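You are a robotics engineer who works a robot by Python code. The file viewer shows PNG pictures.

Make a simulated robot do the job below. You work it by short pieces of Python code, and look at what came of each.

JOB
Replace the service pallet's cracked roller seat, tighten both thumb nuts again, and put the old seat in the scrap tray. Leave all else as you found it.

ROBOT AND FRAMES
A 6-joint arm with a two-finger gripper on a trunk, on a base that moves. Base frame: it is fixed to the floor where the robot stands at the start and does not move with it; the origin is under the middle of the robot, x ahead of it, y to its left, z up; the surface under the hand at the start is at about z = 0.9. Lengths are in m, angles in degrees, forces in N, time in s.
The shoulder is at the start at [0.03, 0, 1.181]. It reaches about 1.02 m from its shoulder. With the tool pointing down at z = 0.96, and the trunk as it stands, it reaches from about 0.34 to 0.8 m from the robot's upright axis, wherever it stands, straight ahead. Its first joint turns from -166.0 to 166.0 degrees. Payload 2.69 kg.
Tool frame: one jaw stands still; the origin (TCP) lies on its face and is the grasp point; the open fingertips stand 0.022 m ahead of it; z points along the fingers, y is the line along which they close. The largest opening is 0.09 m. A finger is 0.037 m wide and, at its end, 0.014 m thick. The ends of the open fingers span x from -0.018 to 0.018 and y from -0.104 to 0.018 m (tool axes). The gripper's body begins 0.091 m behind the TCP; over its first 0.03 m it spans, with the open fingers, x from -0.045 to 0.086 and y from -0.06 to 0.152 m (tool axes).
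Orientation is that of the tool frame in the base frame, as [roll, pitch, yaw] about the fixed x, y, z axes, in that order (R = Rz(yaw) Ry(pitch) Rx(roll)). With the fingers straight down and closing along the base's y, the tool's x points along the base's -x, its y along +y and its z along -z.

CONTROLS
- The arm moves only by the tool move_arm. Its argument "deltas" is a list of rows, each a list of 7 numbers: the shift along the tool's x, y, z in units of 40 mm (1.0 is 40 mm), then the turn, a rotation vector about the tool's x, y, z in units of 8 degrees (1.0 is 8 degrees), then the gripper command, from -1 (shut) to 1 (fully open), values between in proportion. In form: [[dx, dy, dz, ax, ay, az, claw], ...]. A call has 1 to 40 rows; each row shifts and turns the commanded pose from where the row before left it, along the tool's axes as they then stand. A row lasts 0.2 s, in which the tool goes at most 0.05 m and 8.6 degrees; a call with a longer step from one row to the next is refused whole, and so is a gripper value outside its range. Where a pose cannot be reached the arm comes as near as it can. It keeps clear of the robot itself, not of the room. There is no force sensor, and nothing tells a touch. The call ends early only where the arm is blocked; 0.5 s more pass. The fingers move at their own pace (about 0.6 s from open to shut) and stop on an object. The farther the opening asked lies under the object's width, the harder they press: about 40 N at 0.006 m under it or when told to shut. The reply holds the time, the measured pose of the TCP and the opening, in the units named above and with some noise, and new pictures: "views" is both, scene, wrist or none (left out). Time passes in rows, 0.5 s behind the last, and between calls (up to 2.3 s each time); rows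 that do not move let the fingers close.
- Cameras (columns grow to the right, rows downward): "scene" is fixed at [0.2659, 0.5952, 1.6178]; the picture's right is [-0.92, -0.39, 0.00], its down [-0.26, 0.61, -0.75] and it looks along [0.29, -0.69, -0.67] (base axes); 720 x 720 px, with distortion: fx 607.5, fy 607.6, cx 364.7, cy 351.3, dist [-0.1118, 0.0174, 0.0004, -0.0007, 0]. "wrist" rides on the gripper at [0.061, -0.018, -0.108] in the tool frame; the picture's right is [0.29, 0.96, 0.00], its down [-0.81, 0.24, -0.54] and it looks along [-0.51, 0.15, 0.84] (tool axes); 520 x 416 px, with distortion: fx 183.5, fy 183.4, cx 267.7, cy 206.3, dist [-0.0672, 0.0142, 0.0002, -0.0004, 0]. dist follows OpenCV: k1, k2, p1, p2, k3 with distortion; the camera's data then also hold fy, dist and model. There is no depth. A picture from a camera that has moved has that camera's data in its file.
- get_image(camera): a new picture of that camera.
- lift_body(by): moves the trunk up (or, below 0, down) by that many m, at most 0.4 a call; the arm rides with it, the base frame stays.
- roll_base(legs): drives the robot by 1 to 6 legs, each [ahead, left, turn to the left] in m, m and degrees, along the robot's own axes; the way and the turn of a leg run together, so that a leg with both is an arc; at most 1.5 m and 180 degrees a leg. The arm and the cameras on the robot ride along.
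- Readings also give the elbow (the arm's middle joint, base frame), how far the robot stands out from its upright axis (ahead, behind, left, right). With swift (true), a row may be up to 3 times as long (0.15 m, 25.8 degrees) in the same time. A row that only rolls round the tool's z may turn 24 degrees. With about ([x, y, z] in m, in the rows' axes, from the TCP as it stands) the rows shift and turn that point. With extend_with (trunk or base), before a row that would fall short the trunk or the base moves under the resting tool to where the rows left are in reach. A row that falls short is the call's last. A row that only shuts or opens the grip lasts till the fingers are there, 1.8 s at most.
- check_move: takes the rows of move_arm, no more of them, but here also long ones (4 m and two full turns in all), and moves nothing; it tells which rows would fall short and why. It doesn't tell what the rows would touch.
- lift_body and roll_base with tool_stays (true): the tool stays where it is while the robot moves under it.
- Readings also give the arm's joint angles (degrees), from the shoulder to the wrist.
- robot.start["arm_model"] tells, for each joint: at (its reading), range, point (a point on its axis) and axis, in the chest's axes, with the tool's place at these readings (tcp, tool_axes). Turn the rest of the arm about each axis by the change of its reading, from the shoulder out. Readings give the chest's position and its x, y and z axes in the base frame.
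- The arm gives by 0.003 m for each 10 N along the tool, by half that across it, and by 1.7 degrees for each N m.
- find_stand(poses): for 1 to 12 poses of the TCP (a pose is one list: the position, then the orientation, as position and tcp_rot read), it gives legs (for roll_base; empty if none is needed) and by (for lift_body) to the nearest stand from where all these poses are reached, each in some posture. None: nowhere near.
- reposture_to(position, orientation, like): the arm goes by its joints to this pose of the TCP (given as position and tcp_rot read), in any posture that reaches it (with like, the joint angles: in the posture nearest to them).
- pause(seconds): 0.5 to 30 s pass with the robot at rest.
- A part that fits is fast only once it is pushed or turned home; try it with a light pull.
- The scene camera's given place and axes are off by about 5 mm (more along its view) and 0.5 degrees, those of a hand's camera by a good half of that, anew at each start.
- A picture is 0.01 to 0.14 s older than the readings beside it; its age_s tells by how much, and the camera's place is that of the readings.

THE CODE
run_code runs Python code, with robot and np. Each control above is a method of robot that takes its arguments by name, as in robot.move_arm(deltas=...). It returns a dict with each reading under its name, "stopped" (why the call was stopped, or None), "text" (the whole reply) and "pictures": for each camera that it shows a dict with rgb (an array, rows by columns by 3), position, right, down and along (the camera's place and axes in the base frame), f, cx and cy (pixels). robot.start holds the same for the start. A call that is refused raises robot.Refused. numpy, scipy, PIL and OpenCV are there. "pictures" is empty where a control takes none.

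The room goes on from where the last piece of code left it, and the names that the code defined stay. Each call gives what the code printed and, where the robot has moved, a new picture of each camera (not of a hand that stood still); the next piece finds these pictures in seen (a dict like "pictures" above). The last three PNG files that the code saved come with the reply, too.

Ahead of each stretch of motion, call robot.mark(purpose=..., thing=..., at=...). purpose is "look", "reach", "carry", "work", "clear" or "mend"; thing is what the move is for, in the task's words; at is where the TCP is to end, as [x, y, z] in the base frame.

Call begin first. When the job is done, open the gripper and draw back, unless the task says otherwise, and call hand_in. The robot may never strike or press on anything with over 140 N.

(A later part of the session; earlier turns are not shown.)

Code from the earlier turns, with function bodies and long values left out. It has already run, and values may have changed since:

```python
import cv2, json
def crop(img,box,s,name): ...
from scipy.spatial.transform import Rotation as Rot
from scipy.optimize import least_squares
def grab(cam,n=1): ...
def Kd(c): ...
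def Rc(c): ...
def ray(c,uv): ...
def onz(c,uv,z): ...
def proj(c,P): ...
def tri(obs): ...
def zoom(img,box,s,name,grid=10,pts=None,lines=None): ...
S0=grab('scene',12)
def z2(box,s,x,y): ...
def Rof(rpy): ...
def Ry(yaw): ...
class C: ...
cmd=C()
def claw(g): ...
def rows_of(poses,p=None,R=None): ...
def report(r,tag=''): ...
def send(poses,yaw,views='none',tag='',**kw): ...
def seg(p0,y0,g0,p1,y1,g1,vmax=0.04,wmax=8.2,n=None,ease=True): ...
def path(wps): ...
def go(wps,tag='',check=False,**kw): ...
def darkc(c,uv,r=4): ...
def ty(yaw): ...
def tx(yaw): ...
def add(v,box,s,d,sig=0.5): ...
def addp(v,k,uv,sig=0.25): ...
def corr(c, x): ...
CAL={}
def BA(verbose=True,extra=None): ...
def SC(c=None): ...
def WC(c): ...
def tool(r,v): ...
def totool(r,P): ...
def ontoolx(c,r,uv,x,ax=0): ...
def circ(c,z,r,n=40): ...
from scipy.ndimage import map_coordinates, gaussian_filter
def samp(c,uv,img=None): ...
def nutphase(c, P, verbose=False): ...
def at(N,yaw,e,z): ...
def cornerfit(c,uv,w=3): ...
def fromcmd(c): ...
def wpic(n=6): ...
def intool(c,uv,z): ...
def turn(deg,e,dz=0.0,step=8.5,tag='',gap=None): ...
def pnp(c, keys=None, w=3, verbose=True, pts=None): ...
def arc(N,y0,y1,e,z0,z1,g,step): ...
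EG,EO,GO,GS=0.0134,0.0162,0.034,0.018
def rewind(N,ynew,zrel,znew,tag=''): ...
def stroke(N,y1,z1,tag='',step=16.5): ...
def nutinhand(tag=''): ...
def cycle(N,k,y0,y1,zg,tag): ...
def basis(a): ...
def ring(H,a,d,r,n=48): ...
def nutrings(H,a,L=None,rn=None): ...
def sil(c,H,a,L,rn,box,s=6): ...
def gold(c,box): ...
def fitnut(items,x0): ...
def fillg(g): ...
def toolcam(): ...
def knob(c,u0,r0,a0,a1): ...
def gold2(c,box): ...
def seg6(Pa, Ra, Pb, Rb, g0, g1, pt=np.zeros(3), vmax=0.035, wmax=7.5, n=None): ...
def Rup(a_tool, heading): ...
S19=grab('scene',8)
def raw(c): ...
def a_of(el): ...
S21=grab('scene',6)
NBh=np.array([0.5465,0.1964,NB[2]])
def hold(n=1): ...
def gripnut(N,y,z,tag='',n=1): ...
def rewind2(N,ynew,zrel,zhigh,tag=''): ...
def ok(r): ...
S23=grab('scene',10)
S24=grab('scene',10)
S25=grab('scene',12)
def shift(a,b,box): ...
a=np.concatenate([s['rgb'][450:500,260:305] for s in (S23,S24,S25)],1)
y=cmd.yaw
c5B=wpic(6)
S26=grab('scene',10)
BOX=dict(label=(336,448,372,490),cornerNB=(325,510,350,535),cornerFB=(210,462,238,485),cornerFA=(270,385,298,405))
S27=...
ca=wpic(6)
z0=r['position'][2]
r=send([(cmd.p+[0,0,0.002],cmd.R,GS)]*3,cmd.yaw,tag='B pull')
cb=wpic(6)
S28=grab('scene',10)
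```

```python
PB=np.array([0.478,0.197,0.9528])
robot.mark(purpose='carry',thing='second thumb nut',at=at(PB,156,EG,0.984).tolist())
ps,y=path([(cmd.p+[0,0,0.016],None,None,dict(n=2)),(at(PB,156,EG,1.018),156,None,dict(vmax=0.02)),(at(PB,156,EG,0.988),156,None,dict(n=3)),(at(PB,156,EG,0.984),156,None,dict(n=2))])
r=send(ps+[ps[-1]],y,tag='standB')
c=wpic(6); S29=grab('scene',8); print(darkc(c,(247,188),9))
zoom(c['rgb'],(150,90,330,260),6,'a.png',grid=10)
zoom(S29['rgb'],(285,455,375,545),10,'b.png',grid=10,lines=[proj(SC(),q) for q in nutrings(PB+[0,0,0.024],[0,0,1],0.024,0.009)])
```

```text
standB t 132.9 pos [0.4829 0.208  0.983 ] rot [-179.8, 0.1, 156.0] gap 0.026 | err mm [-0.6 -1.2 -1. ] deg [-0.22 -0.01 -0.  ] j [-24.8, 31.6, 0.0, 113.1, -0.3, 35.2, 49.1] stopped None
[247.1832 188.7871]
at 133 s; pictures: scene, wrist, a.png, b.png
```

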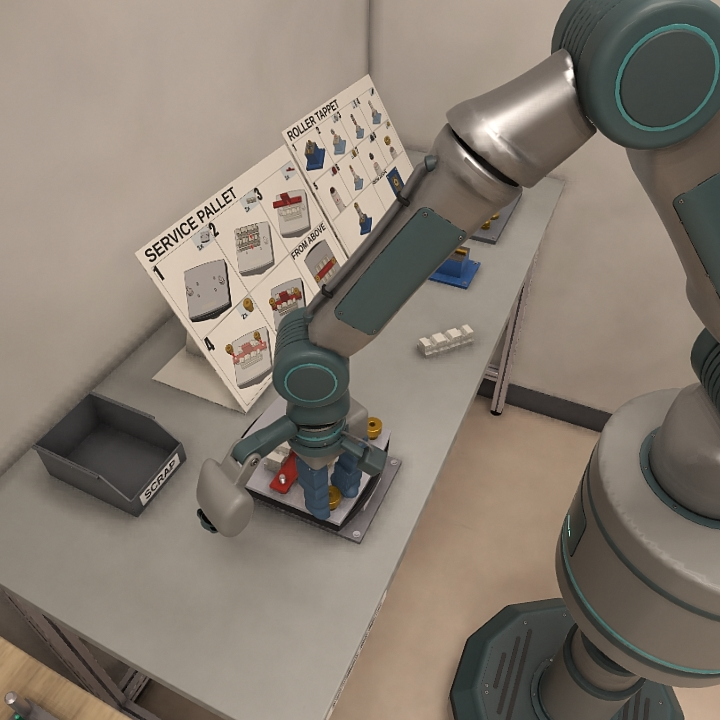

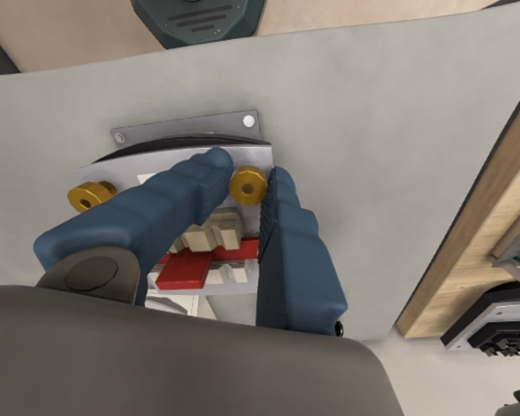

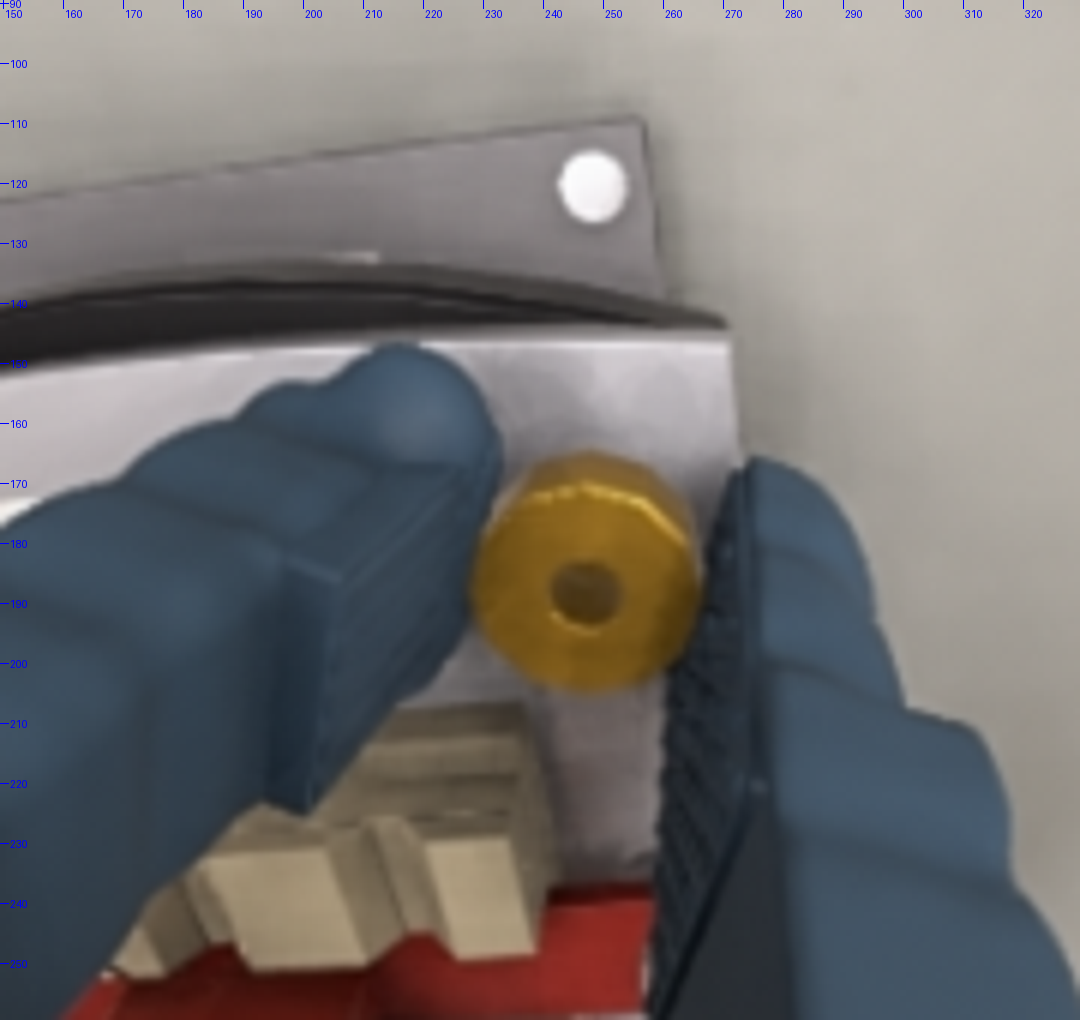

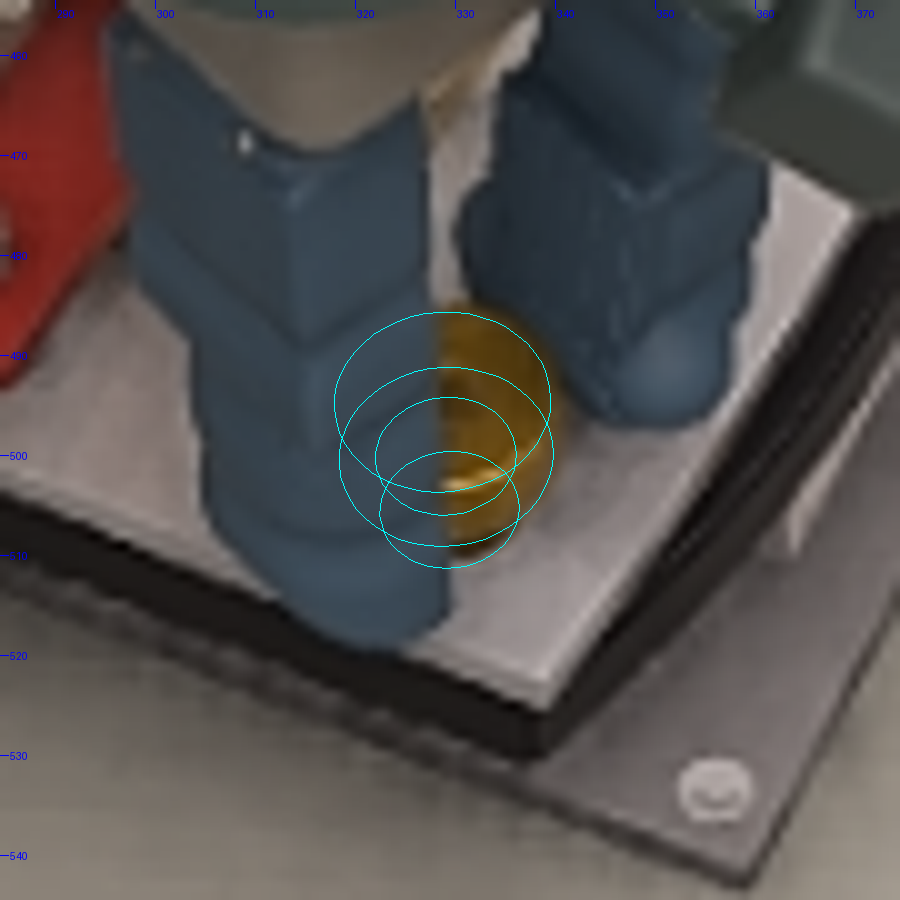

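```python
def release(gap,e=0.003,dz=0.0,steps=(0.027,0.031)):
    q=cmd.p+[0,0,dz]; R=cmd.R
    return [(q,R,g) for g in steps]+[(q,R,gap),(q+e*R[:,1],R,gap)]
def then(ps,wps,yaw=None):
    sp,sy,sg=cmd.p,cmd.yaw,cmd.gap
    cmd.p,cmd.gap=ps[-1][0],ps[-1][2]
    if yaw is not None: cmd.yaw=yaw
    out,y=path(wps); cmd.p,cmd.yaw,cmd.gap=sp,sy,sg
    return ps+out,y
robot.mark(purpose='clear',thing='second thumb nut',at=(cmd.p+[0,0,0.03]).tolist())
ps=release(0.036,dz=-0.0004)
ps,y=then(ps,[(ps[-1][0]+[0,0,0.028],None,None,dict(n=2))])
r=send(ps,y,tag='relB')
YP=88.5
TAB=np.array([0.5443,0.1290,0])
robot.mark(purpose='reach',thing='red clamp bar',at=at(TAB,YP,0.005,1.005).tolist())
ps,y=path([(cmd.p+[0.004,-0.006,0.025],148,0.034,dict(n=1)),(at(TAB,YP,0.009,1.045),YP,0.022)])
r=send(ps+[ps[-1]],y,tag='overTab')
W30=wpic(8); S30=grab('scene',10)
c30=pnp(W30,['pFA','pNA','gFA','gNA','oNA','oFA','oNB','oFB','gFB','gNB','bbl'])
zoom(W30['rgb'],(150,20,350,250),5,'a.png',grid=10,pts=proj(c30,np.array(list(CAL['P'].values()))))
print(darkc(S30,(373,423),4),darkc(S21,(371.8,424),4),darkc(S30,(329.5,494),4.5))
print({nm:shift(S0,S30,b)[0] for nm,b in BOX.items() if nm in('cornerNB','cornerFB')})
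```

```text
relB t 135.1 pos [0.4828 0.2103 1.0114] rot [-179.8, 0.1, 156.0] gap 0.0356 | err mm [-1.9 -1.7 -0.2] deg [-0.22 -0.01 -0.  ] j [-25.0, 28.9, 0.0, 112.0, -0.3, 39.0, 49.3] stopped None
overTab t 137.8 pos [0.5531 0.1268 1.0452] rot [-179.8, -0.1, 88.3] gap 0.0223 | err mm [-0.2 -2.   0.2] deg [ 0.11  0.2  -0.2 ] j [-13.6, 29.8, 0.0, 103.6, 0.2, 46.5, 105.0] stopped None
pnp ['pFA', 'pNA', 'gFA', 'gNA', 'oNA', 'oFA', 'oNB', 'oFB', 'gFB', 'gNB', 'bbl'] res [2.2 0.2 0.2 0.1 0.1 0.1 0.1 0.1 0.1 0.1 0.6] tcp err mm [ 0.18 -0.05 -0.37] rot [-0.04  0.18 -0.08]
[371.853  423.9359] [371.9274 424.1307] [330.1998 493.8411]
{'cornerNB': array([0.28, 0.05], dtype=float32), 'cornerFB': array([ 0.22, -0.01], dtype=float32)}
at 138 s; pictures: scene, wrist, a.png
```

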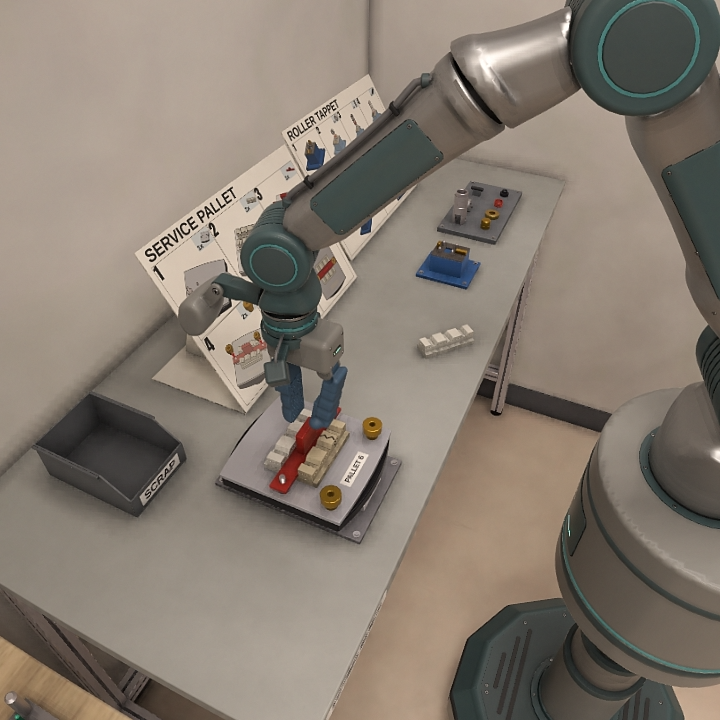

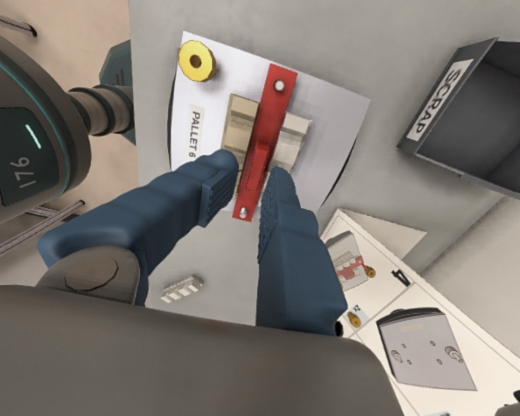

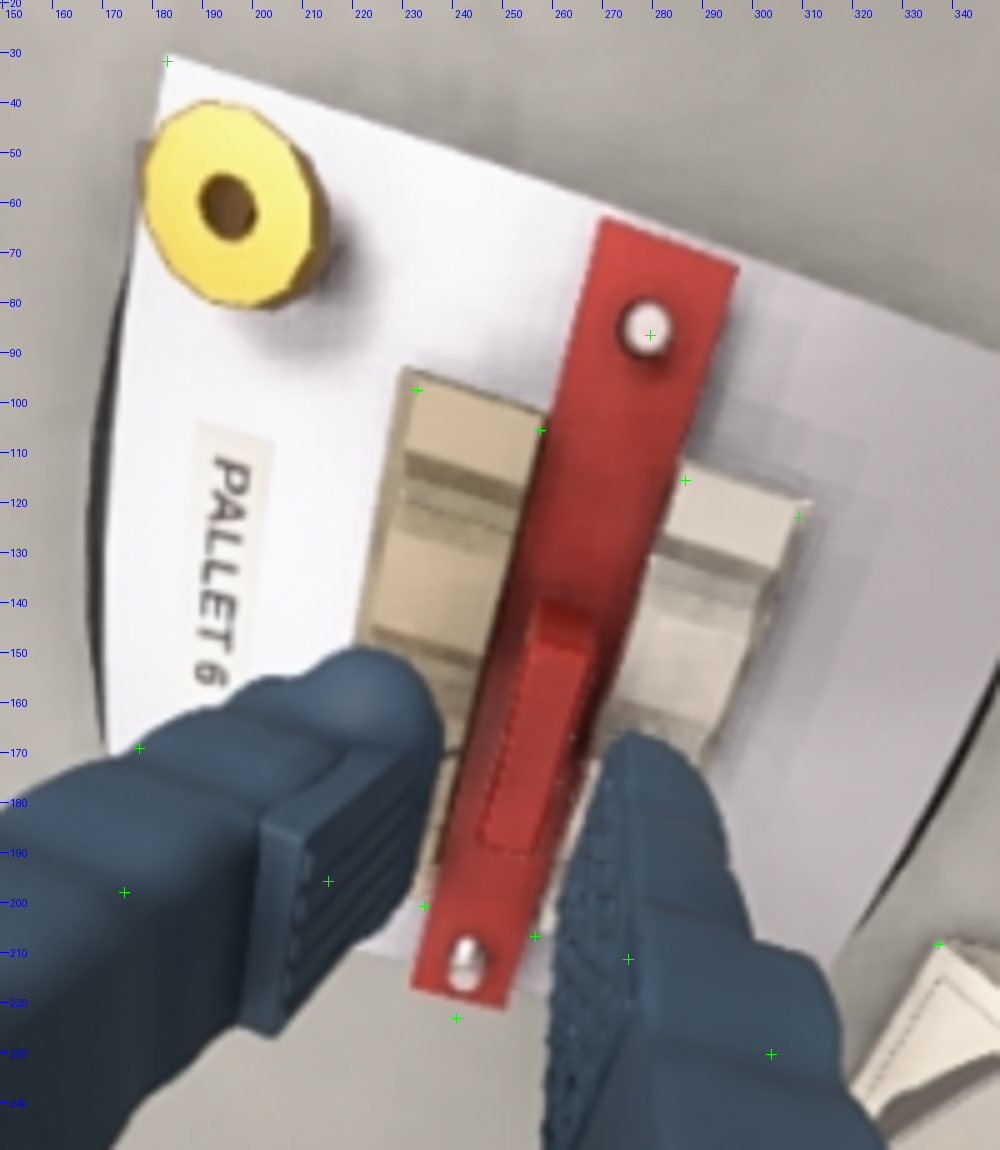

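```python
from scipy.ndimage import binary_dilation, binary_opening
def frame(x,y,yaw,z=0.0):   # part frame: X across (far side +), Y along the bar; yaw = direction of Y in degrees
    T=np.eye(4); T[:3,:3]=Rot.from_euler('z',yaw-90,degrees=True).as_matrix(); T[:3,3]=[x,y,z]; return T
def ap(T,P): return np.asarray(P,float)@T[:3,:3].T+T[:3,3]
def rect(x0,x1,y0,y1,z): 
    c=[(x0,y0,z),(x1,y0,z),(x1,y1,z),(x0,y1,z)]; return [(c[i],c[(i+1)%4]) for i in range(4)]
def fingermask(c):
    f=c['f32']; m=(f[...,2]>f[...,0]*1.18+3); m=binary_opening(m,iterations=1); m=binary_dilation(m,iterations=2)
    if f.shape[0]==416:
        yy,xx=np.mgrid[:416,:520]; m|=(yy>280+xx*0.14)&(xx<410); m|=(np.hypot(xx-95,yy-290)<52)
    return m
def edgepts(c,segs,T,w,mask,minstr=3.0):
    P=[];U=[];N=[];Wt=[];ID=[]
    if 'sm' not in c: c['sm']=gaussian_filter(c['f32'],(0.5,0.5,0))
    Hh,Ww=mask.shape; s=np.arange(-w,w+0.01,0.1)
    for j,(a,b) in enumerate(segs):
        a=np.array(a,float);b=np.array(b,float); e=proj(c,ap(T,[a,b])); L=np.linalg.norm(e[1]-e[0])
        if not(4<L<900): continue
        t=np.linspace(1.8/L,1-1.8/L,max(2,int(L/2))); X=a+np.outer(t,b-a)
        u=proj(c,ap(T,X)); d=proj(c,ap(T,X+(b-a)*0.01))-u; d/=np.linalg.norm(d,axis=1,keepdims=True); n=np.c_[-d[:,1],d[:,0]]
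        for Xi,ui,ni in zip(X,u,n):
            if not(w+1<ui[0]<Ww-w-2 and w+1<ui[1]<Hh-w-2): continue
            q=ui+np.outer(s,ni)
            if mask[np.round(q[::5,1]).astype(int),np.round(q[::5,0]).astype(int)].any(): continue
            I=np.stack([map_coordinates(c['sm'][...,k],[q[:,1],q[:,0]],order=1) for k in range(3)],1)
            g=np.linalg.norm(np.gradient(gaussian_filter(I,(4,0),mode='nearest'),0.1,axis=0),axis=1)
            k=np.argmax(g*np.exp(-0.5*(s/w)**2))
            while 0<k<len(s)-1 and max(g[k-1],g[k+1])>g[k]: k+=1 if g[k+1]>g[k-1] else -1
            if k<2 or k>len(s)-3 or g[k]<minstr: continue
            P.append(Xi);U.append(q[k]);N.append(ni);Wt.append(min(1,g[k]/15));ID.append(j)
    return map(np.array,(P,U,N,Wt,ID))
def dT(T,x):
    D=np.eye(4); D[:3,:3]=Rot.from_rotvec(np.radians(x[3:6])).as_matrix(); D[:3,3]=x[:3]/1e3
    return T@D
def fitT(cams,segs,T,sig=(3,3,3,0.3,0.3,1),ws=(5,3,2,1.6),z0=0.97,verbose=True,mask=None):
    # rigid correction (mm, deg) about the point (0,0,z0) of the part frame
    if isinstance(cams,dict): cams=[cams]
    O=np.eye(4);O[2,3]=z0; Oi=np.linalg.inv(O); x=np.zeros(6); mk=[fingermask(c) if mask is None else fingermask(c)|mask for c in cams]
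    TT=lambda x:dT(T@O,x)@Oi
    for w in ws:
        D=[list(edgepts(c,segs,TT(x),w,m)) for c,m in zip(cams,mk)]
        def f(x): return np.r_[np.concatenate([((proj(c,ap(TT(x),P))-U)*N).sum(1)*Wt/0.6 for c,(P,U,N,Wt,ID) in zip(cams,D) if len(P)]),x/np.array(sig)]
        s=least_squares(f,x,loss='cauchy',f_scale=0.8 if w<3 else 2.5); x=s.x
    if verbose: print('fit mm/deg',np.round(x,2),'n',len(s.fun),'med res px',round(float(np.median(np.abs(s.fun[:-6]))*0.6),2))
    fitT.D=D
    return TT(x)
def show(c,items,box,s,name,pts=None):
    L=[proj(c,ap(T,np.linspace(a,b,8))) for segs,T in items for a,b in segs]
    zoom(c['rgb'],box,s,name,lines=L,pts=pts,grid=20)
ZP,ZS,ZB=0.9528,0.9793,0.9698
def seatsegs(xc,z):
    out=[]
    for y0,y1 in SEATY: out+=rect(xc-0.011,xc+0.011,y0,y1,z)
    return out
TP0=frame(0.5442,0.12855,88.5)
# read the seat's tooth layout from the earlier wrist view
c1=CAL['cams']['W1']
pts=[z2((265,25),7,*p) for p in [(313,825),(381,931),(371,790),(437,892),(455,770),(503,848),(560,665),(615,770),(633,620),(683,732),(740,550),(793,655),(820,485),(869,612),(893,433),(940,563)]]
print(np.round(ap(np.linalg.inv(TP0),onz(c1,pts,ZS))[:,:2]*1e3,1).tolist())
print({k:np.round(ap(np.linalg.inv(TP0),v)*1e3,1).tolist() for k,v in CAL['P'].items() if k[0] in 'pgoAB'})
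```

```text
[[12.6, -49.8], [35.2, -49.3], [13.3, -39.2], [34.8, -38.2], [18.6, -26.4], [34.7, -25.6], [13.9, -5.4], [34.0, -4.8], [14.6, 6.9], [34.9, 6.8], [14.9, 24.5], [34.2, 26.0], [13.6, 37.9], [35.1, 38.3], [13.3, 49.4], [34.7, 49.9]]
{'A': [0.1, -67.7, 993.1], 'B': [-0.1, 67.8, 993.1], 'gFA': [34.9, -49.6, 979.9], 'gFB': [34.8, 49.5, 979.5], 'gNA': [12.9, -50.1, 979.4], 'gNB': [13.1, 49.2, 980.1], 'oFA': [-13.0, -49.8, 979.0], 'oFB': [-13.1, 49.4, 979.1], 'oNA': [-34.6, -49.7, 979.1], 'oNB': [-34.7, 49.4, 979.3], 'pFA': [90.2, -85.3, 953.4], 'pFB': [90.6, 85.4, 952.6], 'pNA': [-90.1, -85.2, 952.5], 'pNB': [-90.4, 85.3, 952.9]}
at 138 s; pictures: none, as the robot has not moved
```

```python
SEATY=[(-0.0497,-0.0385),(-0.0255,-0.006),(0.006,0.0255),(0.0385,0.0497)]
PLATE=[((-0.0903,-0.0853,ZP),(0.0903,-0.0853,ZP)),((-0.0903,0.0853,ZP),(0.0903,0.0853,ZP))]
def seatsegs(xc,z,hw=0.0109):
    out=[]
    for y0,y1 in SEATY:
        out+=[((xc-hw,y0,z),(xc-hw,y1,z)),((xc+hw,y0,z),(xc+hw,y1,z))]
    out+=[((xc-hw,y,z),(xc+hw,y,z)) for y in (-0.0497,-0.0385,0.0385,0.0497)]
    return out
OLD=seatsegs(-0.0239,ZS); GOOD=seatsegs(0.0239,ZS)
BAR=rect(-0.0119,0.0119,-0.082,0.082,ZB); TABS=rect(-0.005,0.005,-0.0187,0.0187,1.005)
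def circsegs(x,y,z,r,n=8):
    a=np.linspace(0,2*np.pi,n+1); p=np.c_[x+r*np.cos(a),y+r*np.sin(a),np.full(n+1,z)]; return [(p[i],p[i+1]) for i in range(n)]
ALL=PLATE+OLD+GOOD+BAR
T30=fitT(W30,ALL,TP0,sig=(3,3,2,0.2,0.2,0.5))
print(ap(T30,[(0,0,1.005),(0,-0.068,ZB),(0,0.068,ZB)]))
show(W30,[(ALL+TABS,T30)],(170,20,380,240),5,'a.png')
for nm,cc in (('W1',CAL['cams']['W1']),('W2',CAL['cams']['W2']),('S',SC()),('S30',SC(S30))):
    print(nm); fitT(cc,ALL,TP0,sig=(3,3,0.3,0.1,0.1,0.5),ws=(2,1.6))
```

```text
fit mm/deg [-0.27  1.53  0.23 -0.03 -0.15  0.24] n 438 med res px 0.27
[[0.5439 0.1301 1.0052]
 [0.5425 0.0621 0.9701]
 [0.5455 0.1981 0.97  ]]
W1
fit mm/deg [ 0.31 -0.23  0.03 -0.12 -0.34 -0.02] n 514 med res px 0.28
W2
fit mm/deg [-0.2  -0.09 -0.27  0.23 -0.12 -0.08] n 588 med res px 0.22
S
fit mm/deg [ 0.24  0.18  0.13 -0.07 -0.03 -0.14] n 360 med res px 0.21
S30
fit mm/deg [-5.96 10.4  13.3  -0.01  0.01 -0.04] n 289 med res px 0.23
at 138 s; pictures: a.png
```

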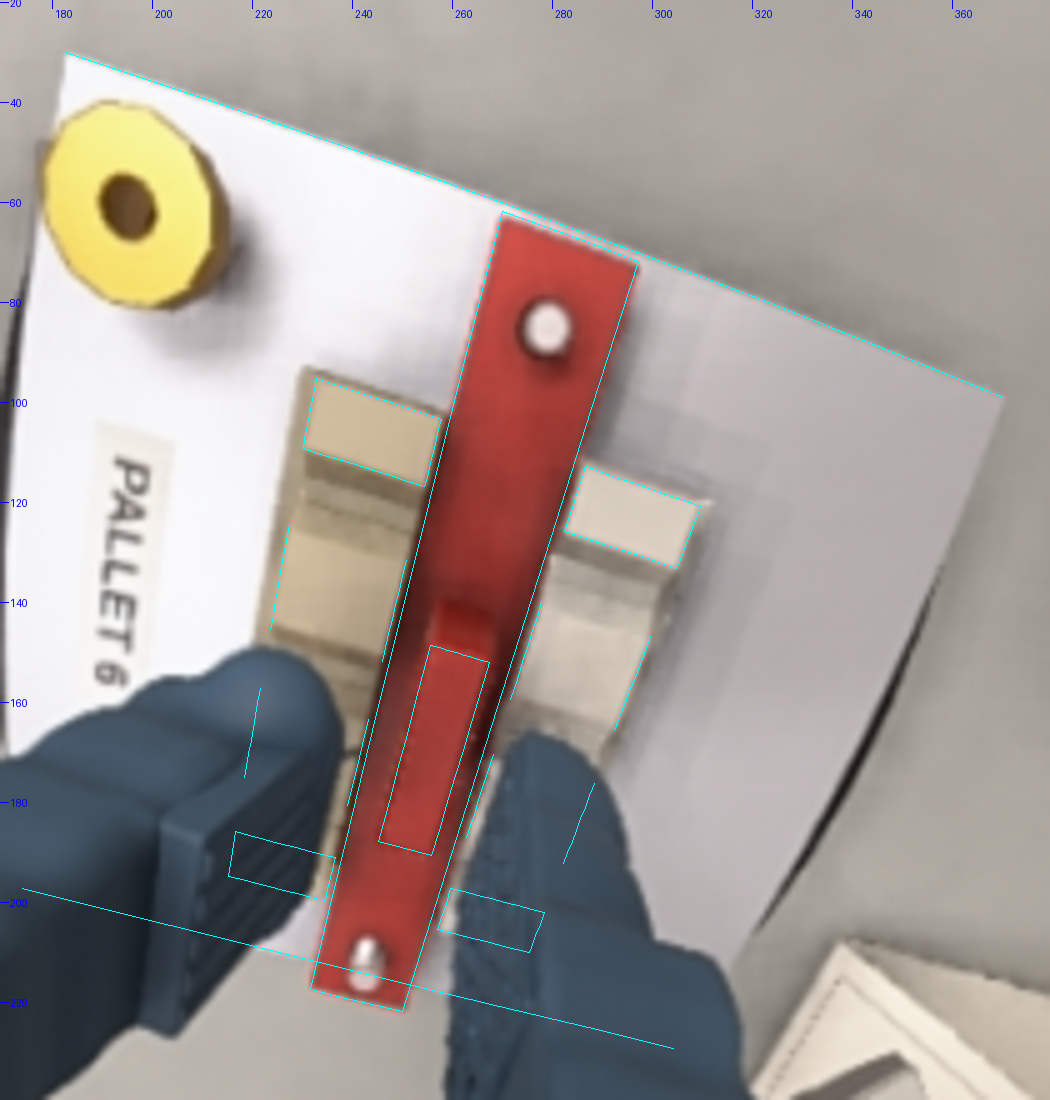

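```python
def fitT(cams,segs,T,sig=(3,3,3,0.3,0.3,1),ws=(5,3,2,1.6),z0=0.97,verbose=True,mask=None):
    if isinstance(cams,dict): cams=[cams]
    O=np.eye(4);O[2,3]=z0; Oi=np.linalg.inv(O); x=np.zeros(6); mk=[fingermask(c) if mask is None else fingermask(c)|mask for c in cams]
    TT=lambda x:dT(T@O,x)@Oi
    for w in ws:
        D=[list(edgepts(c,segs,TT(x),w,m)) for c,m in zip(cams,mk)]
        def f(x): return np.r_[np.concatenate([((proj(c,ap(TT(x),P))-U)*N).sum(1)*Wt/0.6 for c,(P,U,N,Wt,ID) in zip(cams,D) if len(P)]),np.tile(x/np.array(sig)/10,100)]
        s=least_squares(f,x,loss='cauchy',f_scale=0.8 if w<3 else 2.5); x=s.x
    if verbose: print('fit mm/deg',np.round(x,2),'n',len(s.fun)-600,'med res px',round(float(np.median(np.abs(s.fun[:-600]))*0.6),2))
    fitT.D=D
    return TT(x)
TAB=np.array([0.5439,0.1298,0])
ps,y=path([(at(TAB,YP,0.008,1.0052),YP,0.020,dict(n=4))])
q=at(TAB,YP,0.0051,1.0052); ps+=[(q,Ry(YP),0.017),(q,Ry(YP),0.014),(q,Ry(YP),0.0)]
r=send(ps,y,tag='gripBar')
W31=wpic(8); S31=grab('scene',8); BARGRIP=cmd.p.copy()
T31=fitT(W31,PLATE+OLD+GOOD,T30,sig=(3,3,2,0.2,0.2,0.5)); TB31=fitT(W31,BAR,T31,sig=(1,1,0.3,0.2,0.2,0.5),ws=(3,2,1.6))
show(W31,[(PLATE+OLD+GOOD,T31),(BAR+TABS,TB31)],(170,20,380,260),4.5,'a.png')
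zoom(S31['rgb'],(255,385,365,505),8,'b.png')
```

```text
gripBar t 139.9 pos [0.5496 0.1286 1.0054] rot [179.8, 0.0, 88.6] gap 0.011 | err mm [ 0.6 -1.1  0.2] deg [-0.01 -0.2   0.1 ] j [-14.0, 32.9, 0.0, 106.0, -0.1, 40.7, 105.5] stopped None
fit mm/deg [-0.56 -0.88  0.86 -0.03  0.01 -0.16] n 276 med res px 0.12
fit mm/deg [-0.85 -0.76  0.12  0.27 -0.04 -0.08] n 155 med res px 0.41
at 140 s; pictures: scene, wrist, a.png, b.png
```

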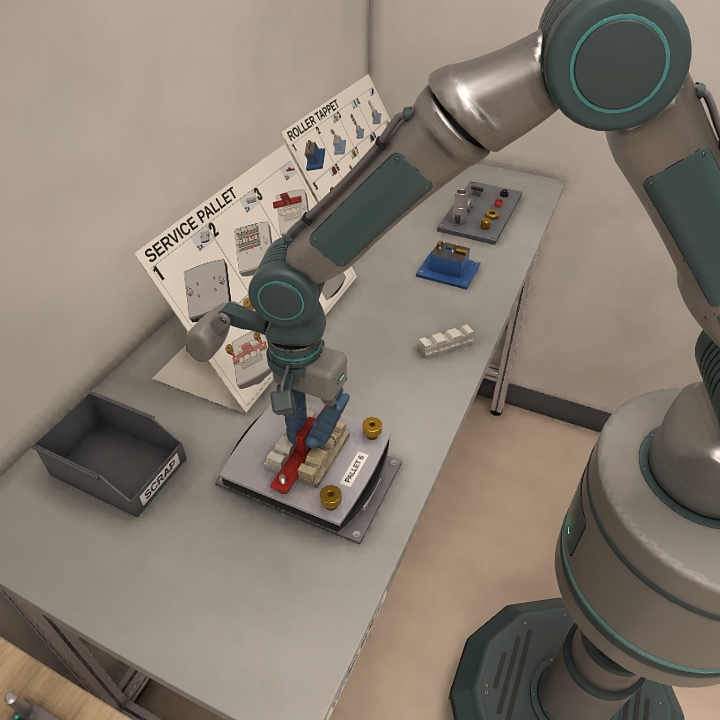

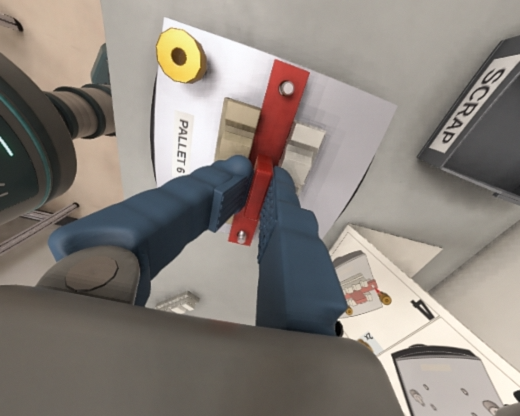

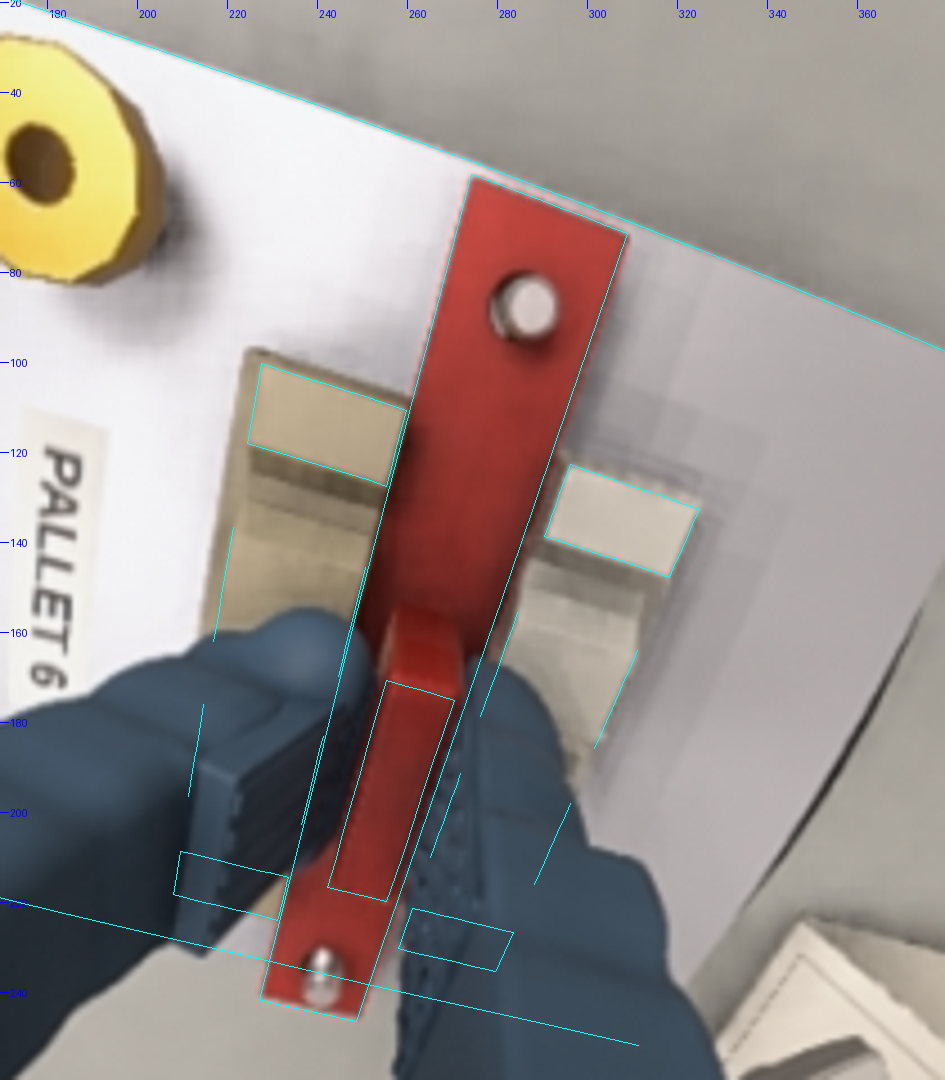

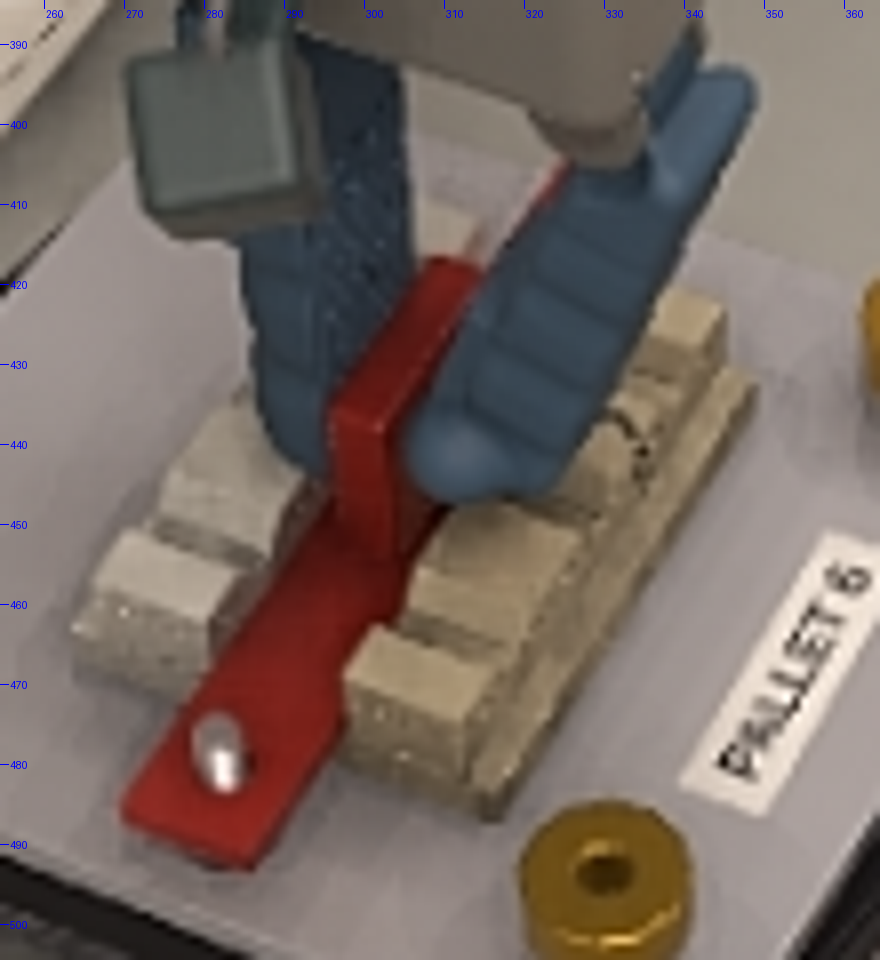

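```python
BARP=np.array([0.555,-0.062,0])
robot.mark(purpose='carry',thing='red clamp bar',at=[0.561,-0.062,0.943])
p=cmd.p+[0.0009,0,0]
ps,y=path([(p+[0,0,0.004],None,None,dict(n=1)),(p+[0,0,0.034],None,None,dict(n=4))])
r=send(ps,y,tag='liftBar')
W32=wpic(8); S32=grab('scene',8)
print({nm:shift(S31,S32,b)[0] for nm,b in BOX.items() if nm in('cornerNB','cornerFB')})
zoom(W32['rgb'],(170,20,380,260),4.5,'a.png',grid=20)
zoom(S32['rgb'],(255,385,365,505),8,'b.png')
```

```text
liftBar t 141.3 pos [0.5485 0.129  1.0379] rot [-179.8, 0.1, 88.5] gap 0.0108 | err mm [-1.4 -0.7 -1.3] deg [-0.09  0.2  -0.  ] j [-14.0, 29.9, 0.0, 104.7, -0.1, 45.5, 105.6] stopped None
{'cornerNB': array([ 0.02, -0.02], dtype=float32), 'cornerFB': array([-0.02, -0.07], dtype=float32)}
at 141 s; pictures: scene, wrist, a.png, b.png
```

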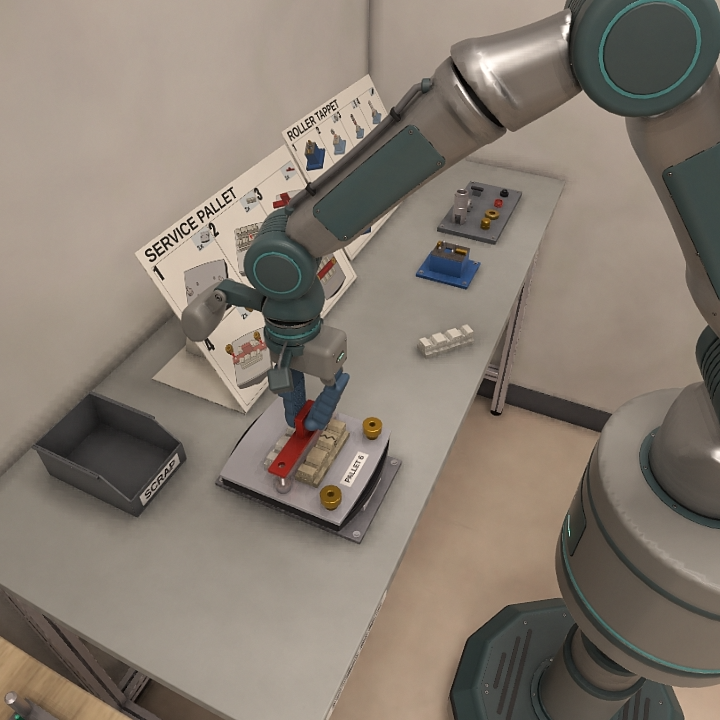

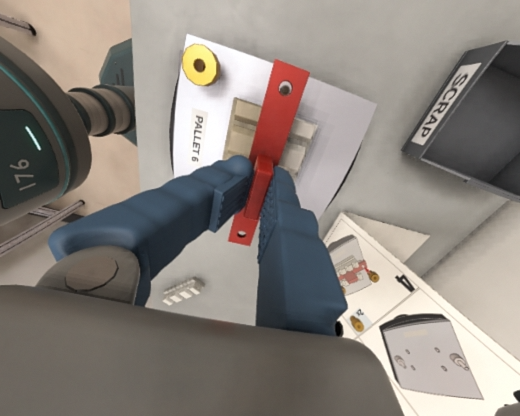

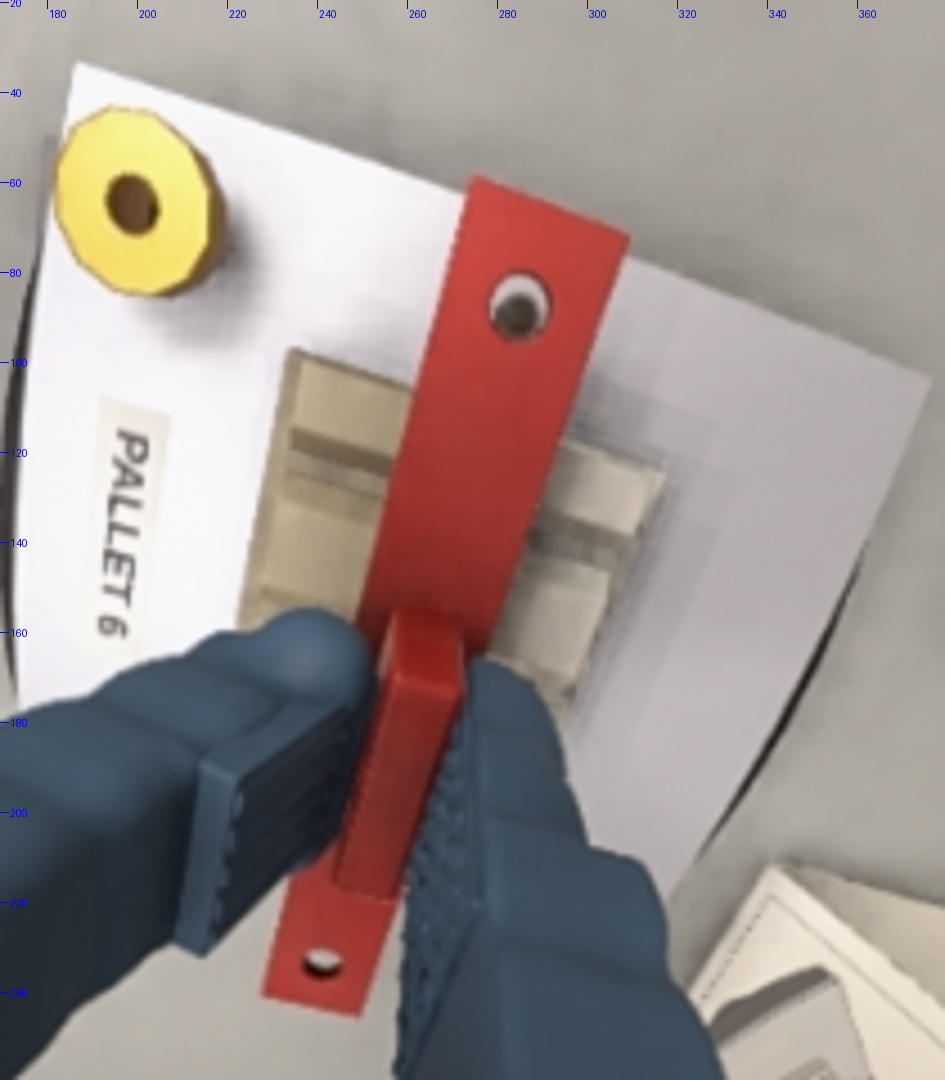

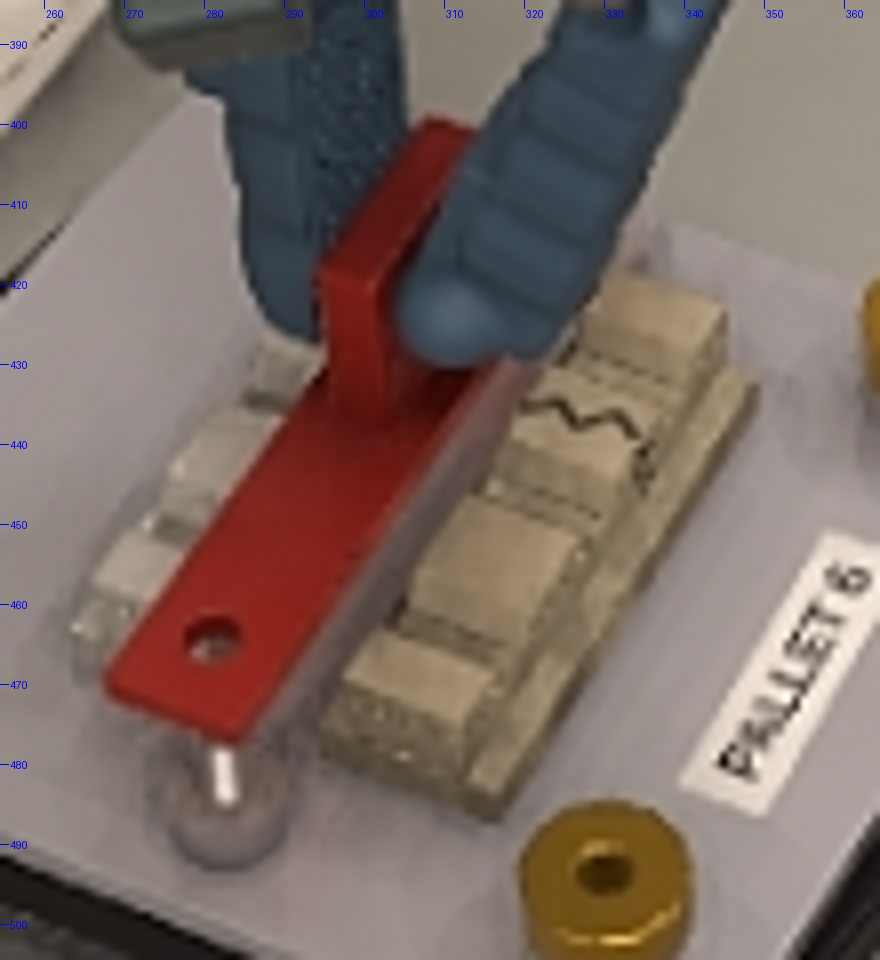

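```python
BARTCP=np.array([0.561,-0.062,0.9392])
ps,y=path([((0.556,-0.03,1.04),None,None,dict(vmax=0.04)),((0.561,-0.058,1.02),None,None,dict(n=1)),(BARTCP+[0,0,0.008],None,None,dict(n=4)),(BARTCP,None,None,dict(n=2))])
r=send(ps+[ps[-1]],y,tag='barDown')
W33=wpic(6); S33=grab('scene',8)
print([darkc(c,(241,233),3) for c in (W32,W33)],[cornerfit(c,(274.5,58.5)) for c in (W31,W32,W33)])
zoom(W33['rgb'],(170,20,380,260),4,'a.png',grid=20)
zoom(S33['rgb'],(315,320,425,440),8,'b.png')
```

```text
barDown t 144.0 pos [ 0.5603 -0.0641  0.9411] rot [179.8, 0.0, 88.4] gap 0.0108 | err mm [-0.7 -2.1  1.9] deg [-0.01 -0.2  -0.1 ] j [6.9, 39.5, 0.0, 106.5, -0.1, 33.8, 84.6] stopped None
[array([240.2187, 235.5767]), array([240.3937, 235.1145])] [array([276.8097,  57.8525], dtype=float32), array([274.5,  58.5], dtype=float32), array([274.3635,  58.7958], dtype=float32)]
at 144 s; pictures: scene, wrist, a.png, b.png
```

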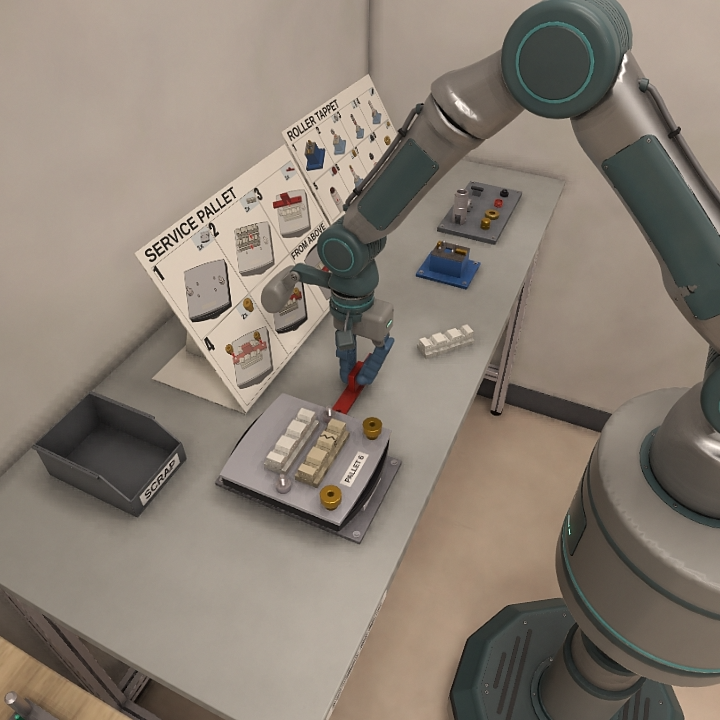

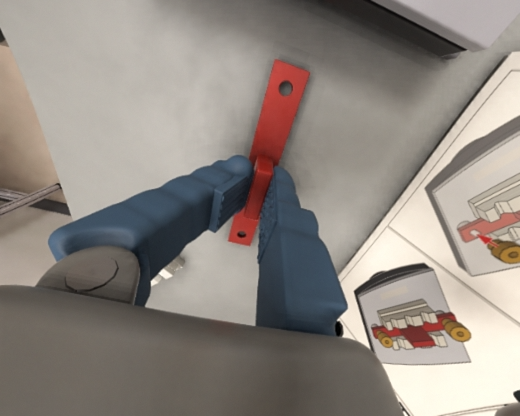

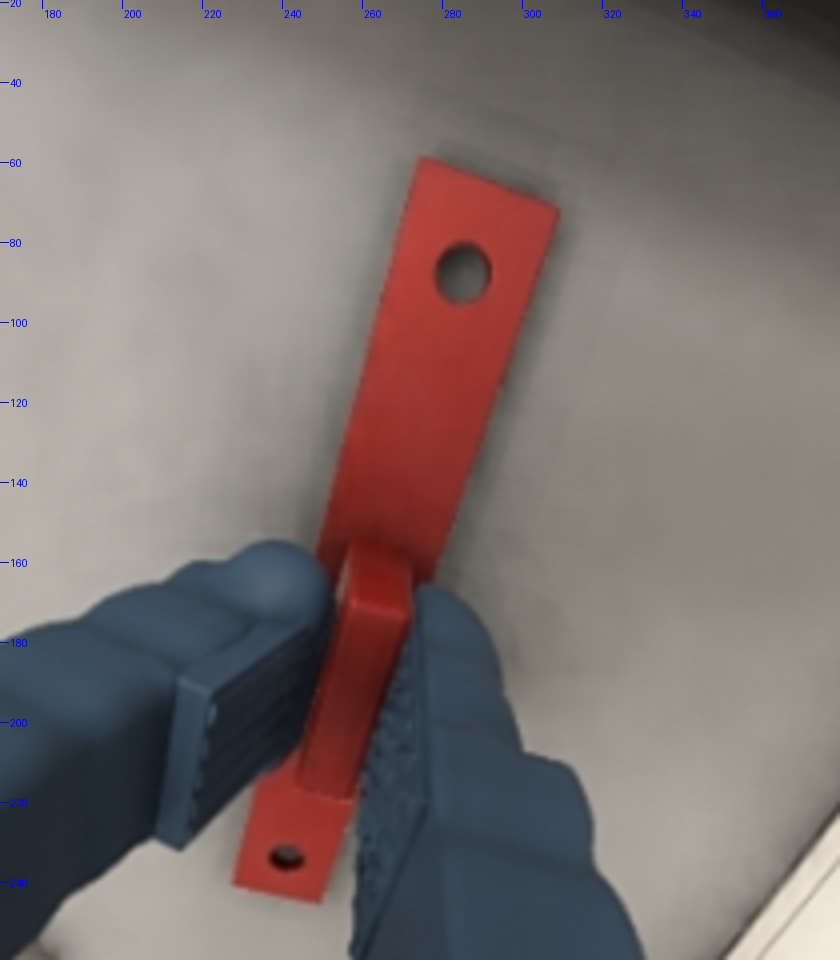

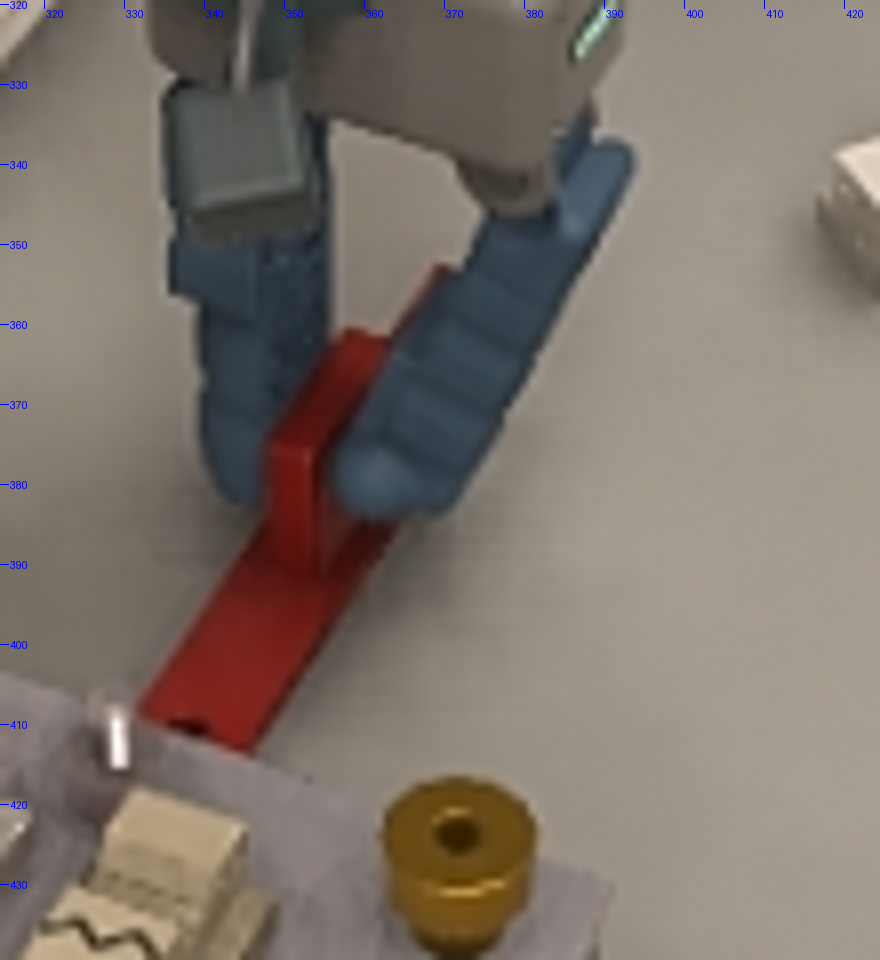

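```python
robot.mark(purpose='clear',thing='red clamp bar',at=(cmd.p+[0.003,0,0.04]).tolist())
BARSET=cmd.p+[0,0,0.0015]
q=BARSET; R=cmd.R
ps=[(q,R,0.0),(q,R,0.022),(q+0.003*R[:,1],R,0.024)]
ps,y=then(ps,[(ps[-1][0]+[0,0,0.04],None,0.028,dict(n=2))])
r=send(ps,y,tag='relBar')
def seatTCP(T,xc,e,z): 
    p=ap(T,(xc+0.011+e,0,0)); p[2]=z; return p
robot.mark(purpose='reach',thing='cracked roller seat',at=seatTCP(TP0,-0.0239,0,0.9855).tolist())
h=seatTCP(TP0,-0.0239,0.0038,1.02)
ps,y=path([((0.558,-0.04,1.02),None,0.03,dict(n=1)),((0.55,0.0,1.033),None,0.032,dict(n=1)),(h+[0.002,-0.02,0.012],None,0.033,dict(n=3)),(h,None,0.033,dict(n=2))])
r=send(ps+[ps[-1]],y,tag='overOld')
W34=wpic(8); S34=grab('scene',10)
T34=fitT(W34,PLATE+OLD+GOOD,TP0,sig=(3,3,2,0.2,0.2,0.5))
show(W34,[(PLATE+OLD+GOOD,T34)],(170,20,400,260),4.5,'a.png')
zoom(S33['rgb'],(255,395,360,505),9,'b.png')
```

```text
relBar t 146.6 pos [ 0.5629 -0.0619  0.978 ] rot [-179.8, 0.0, 88.6] gap 0.0281 | err mm [-1.1  0.2 -2.7] deg [0.01 0.2  0.1 ] j [6.8, 35.7, 0.0, 105.6, -0.1, 38.8, 84.8] stopped None
overOld t 148.9 pos [0.5344 0.1285 1.018 ] rot [-179.9, 0.0, 88.6] gap 0.0322 | err mm [-0.7 -0.3 -2. ] deg [0.  0.1 0.1] j [-14.3, 30.2, 0.0, 108.0, 0.0, 41.8, 105.8] stopped None
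fit mm/deg [ 0.13 -0.13  0.85 -0.02 -0.23  0.14] n 318 med res px 0.13
at 149 s; pictures: scene, wrist, a.png, b.png
```

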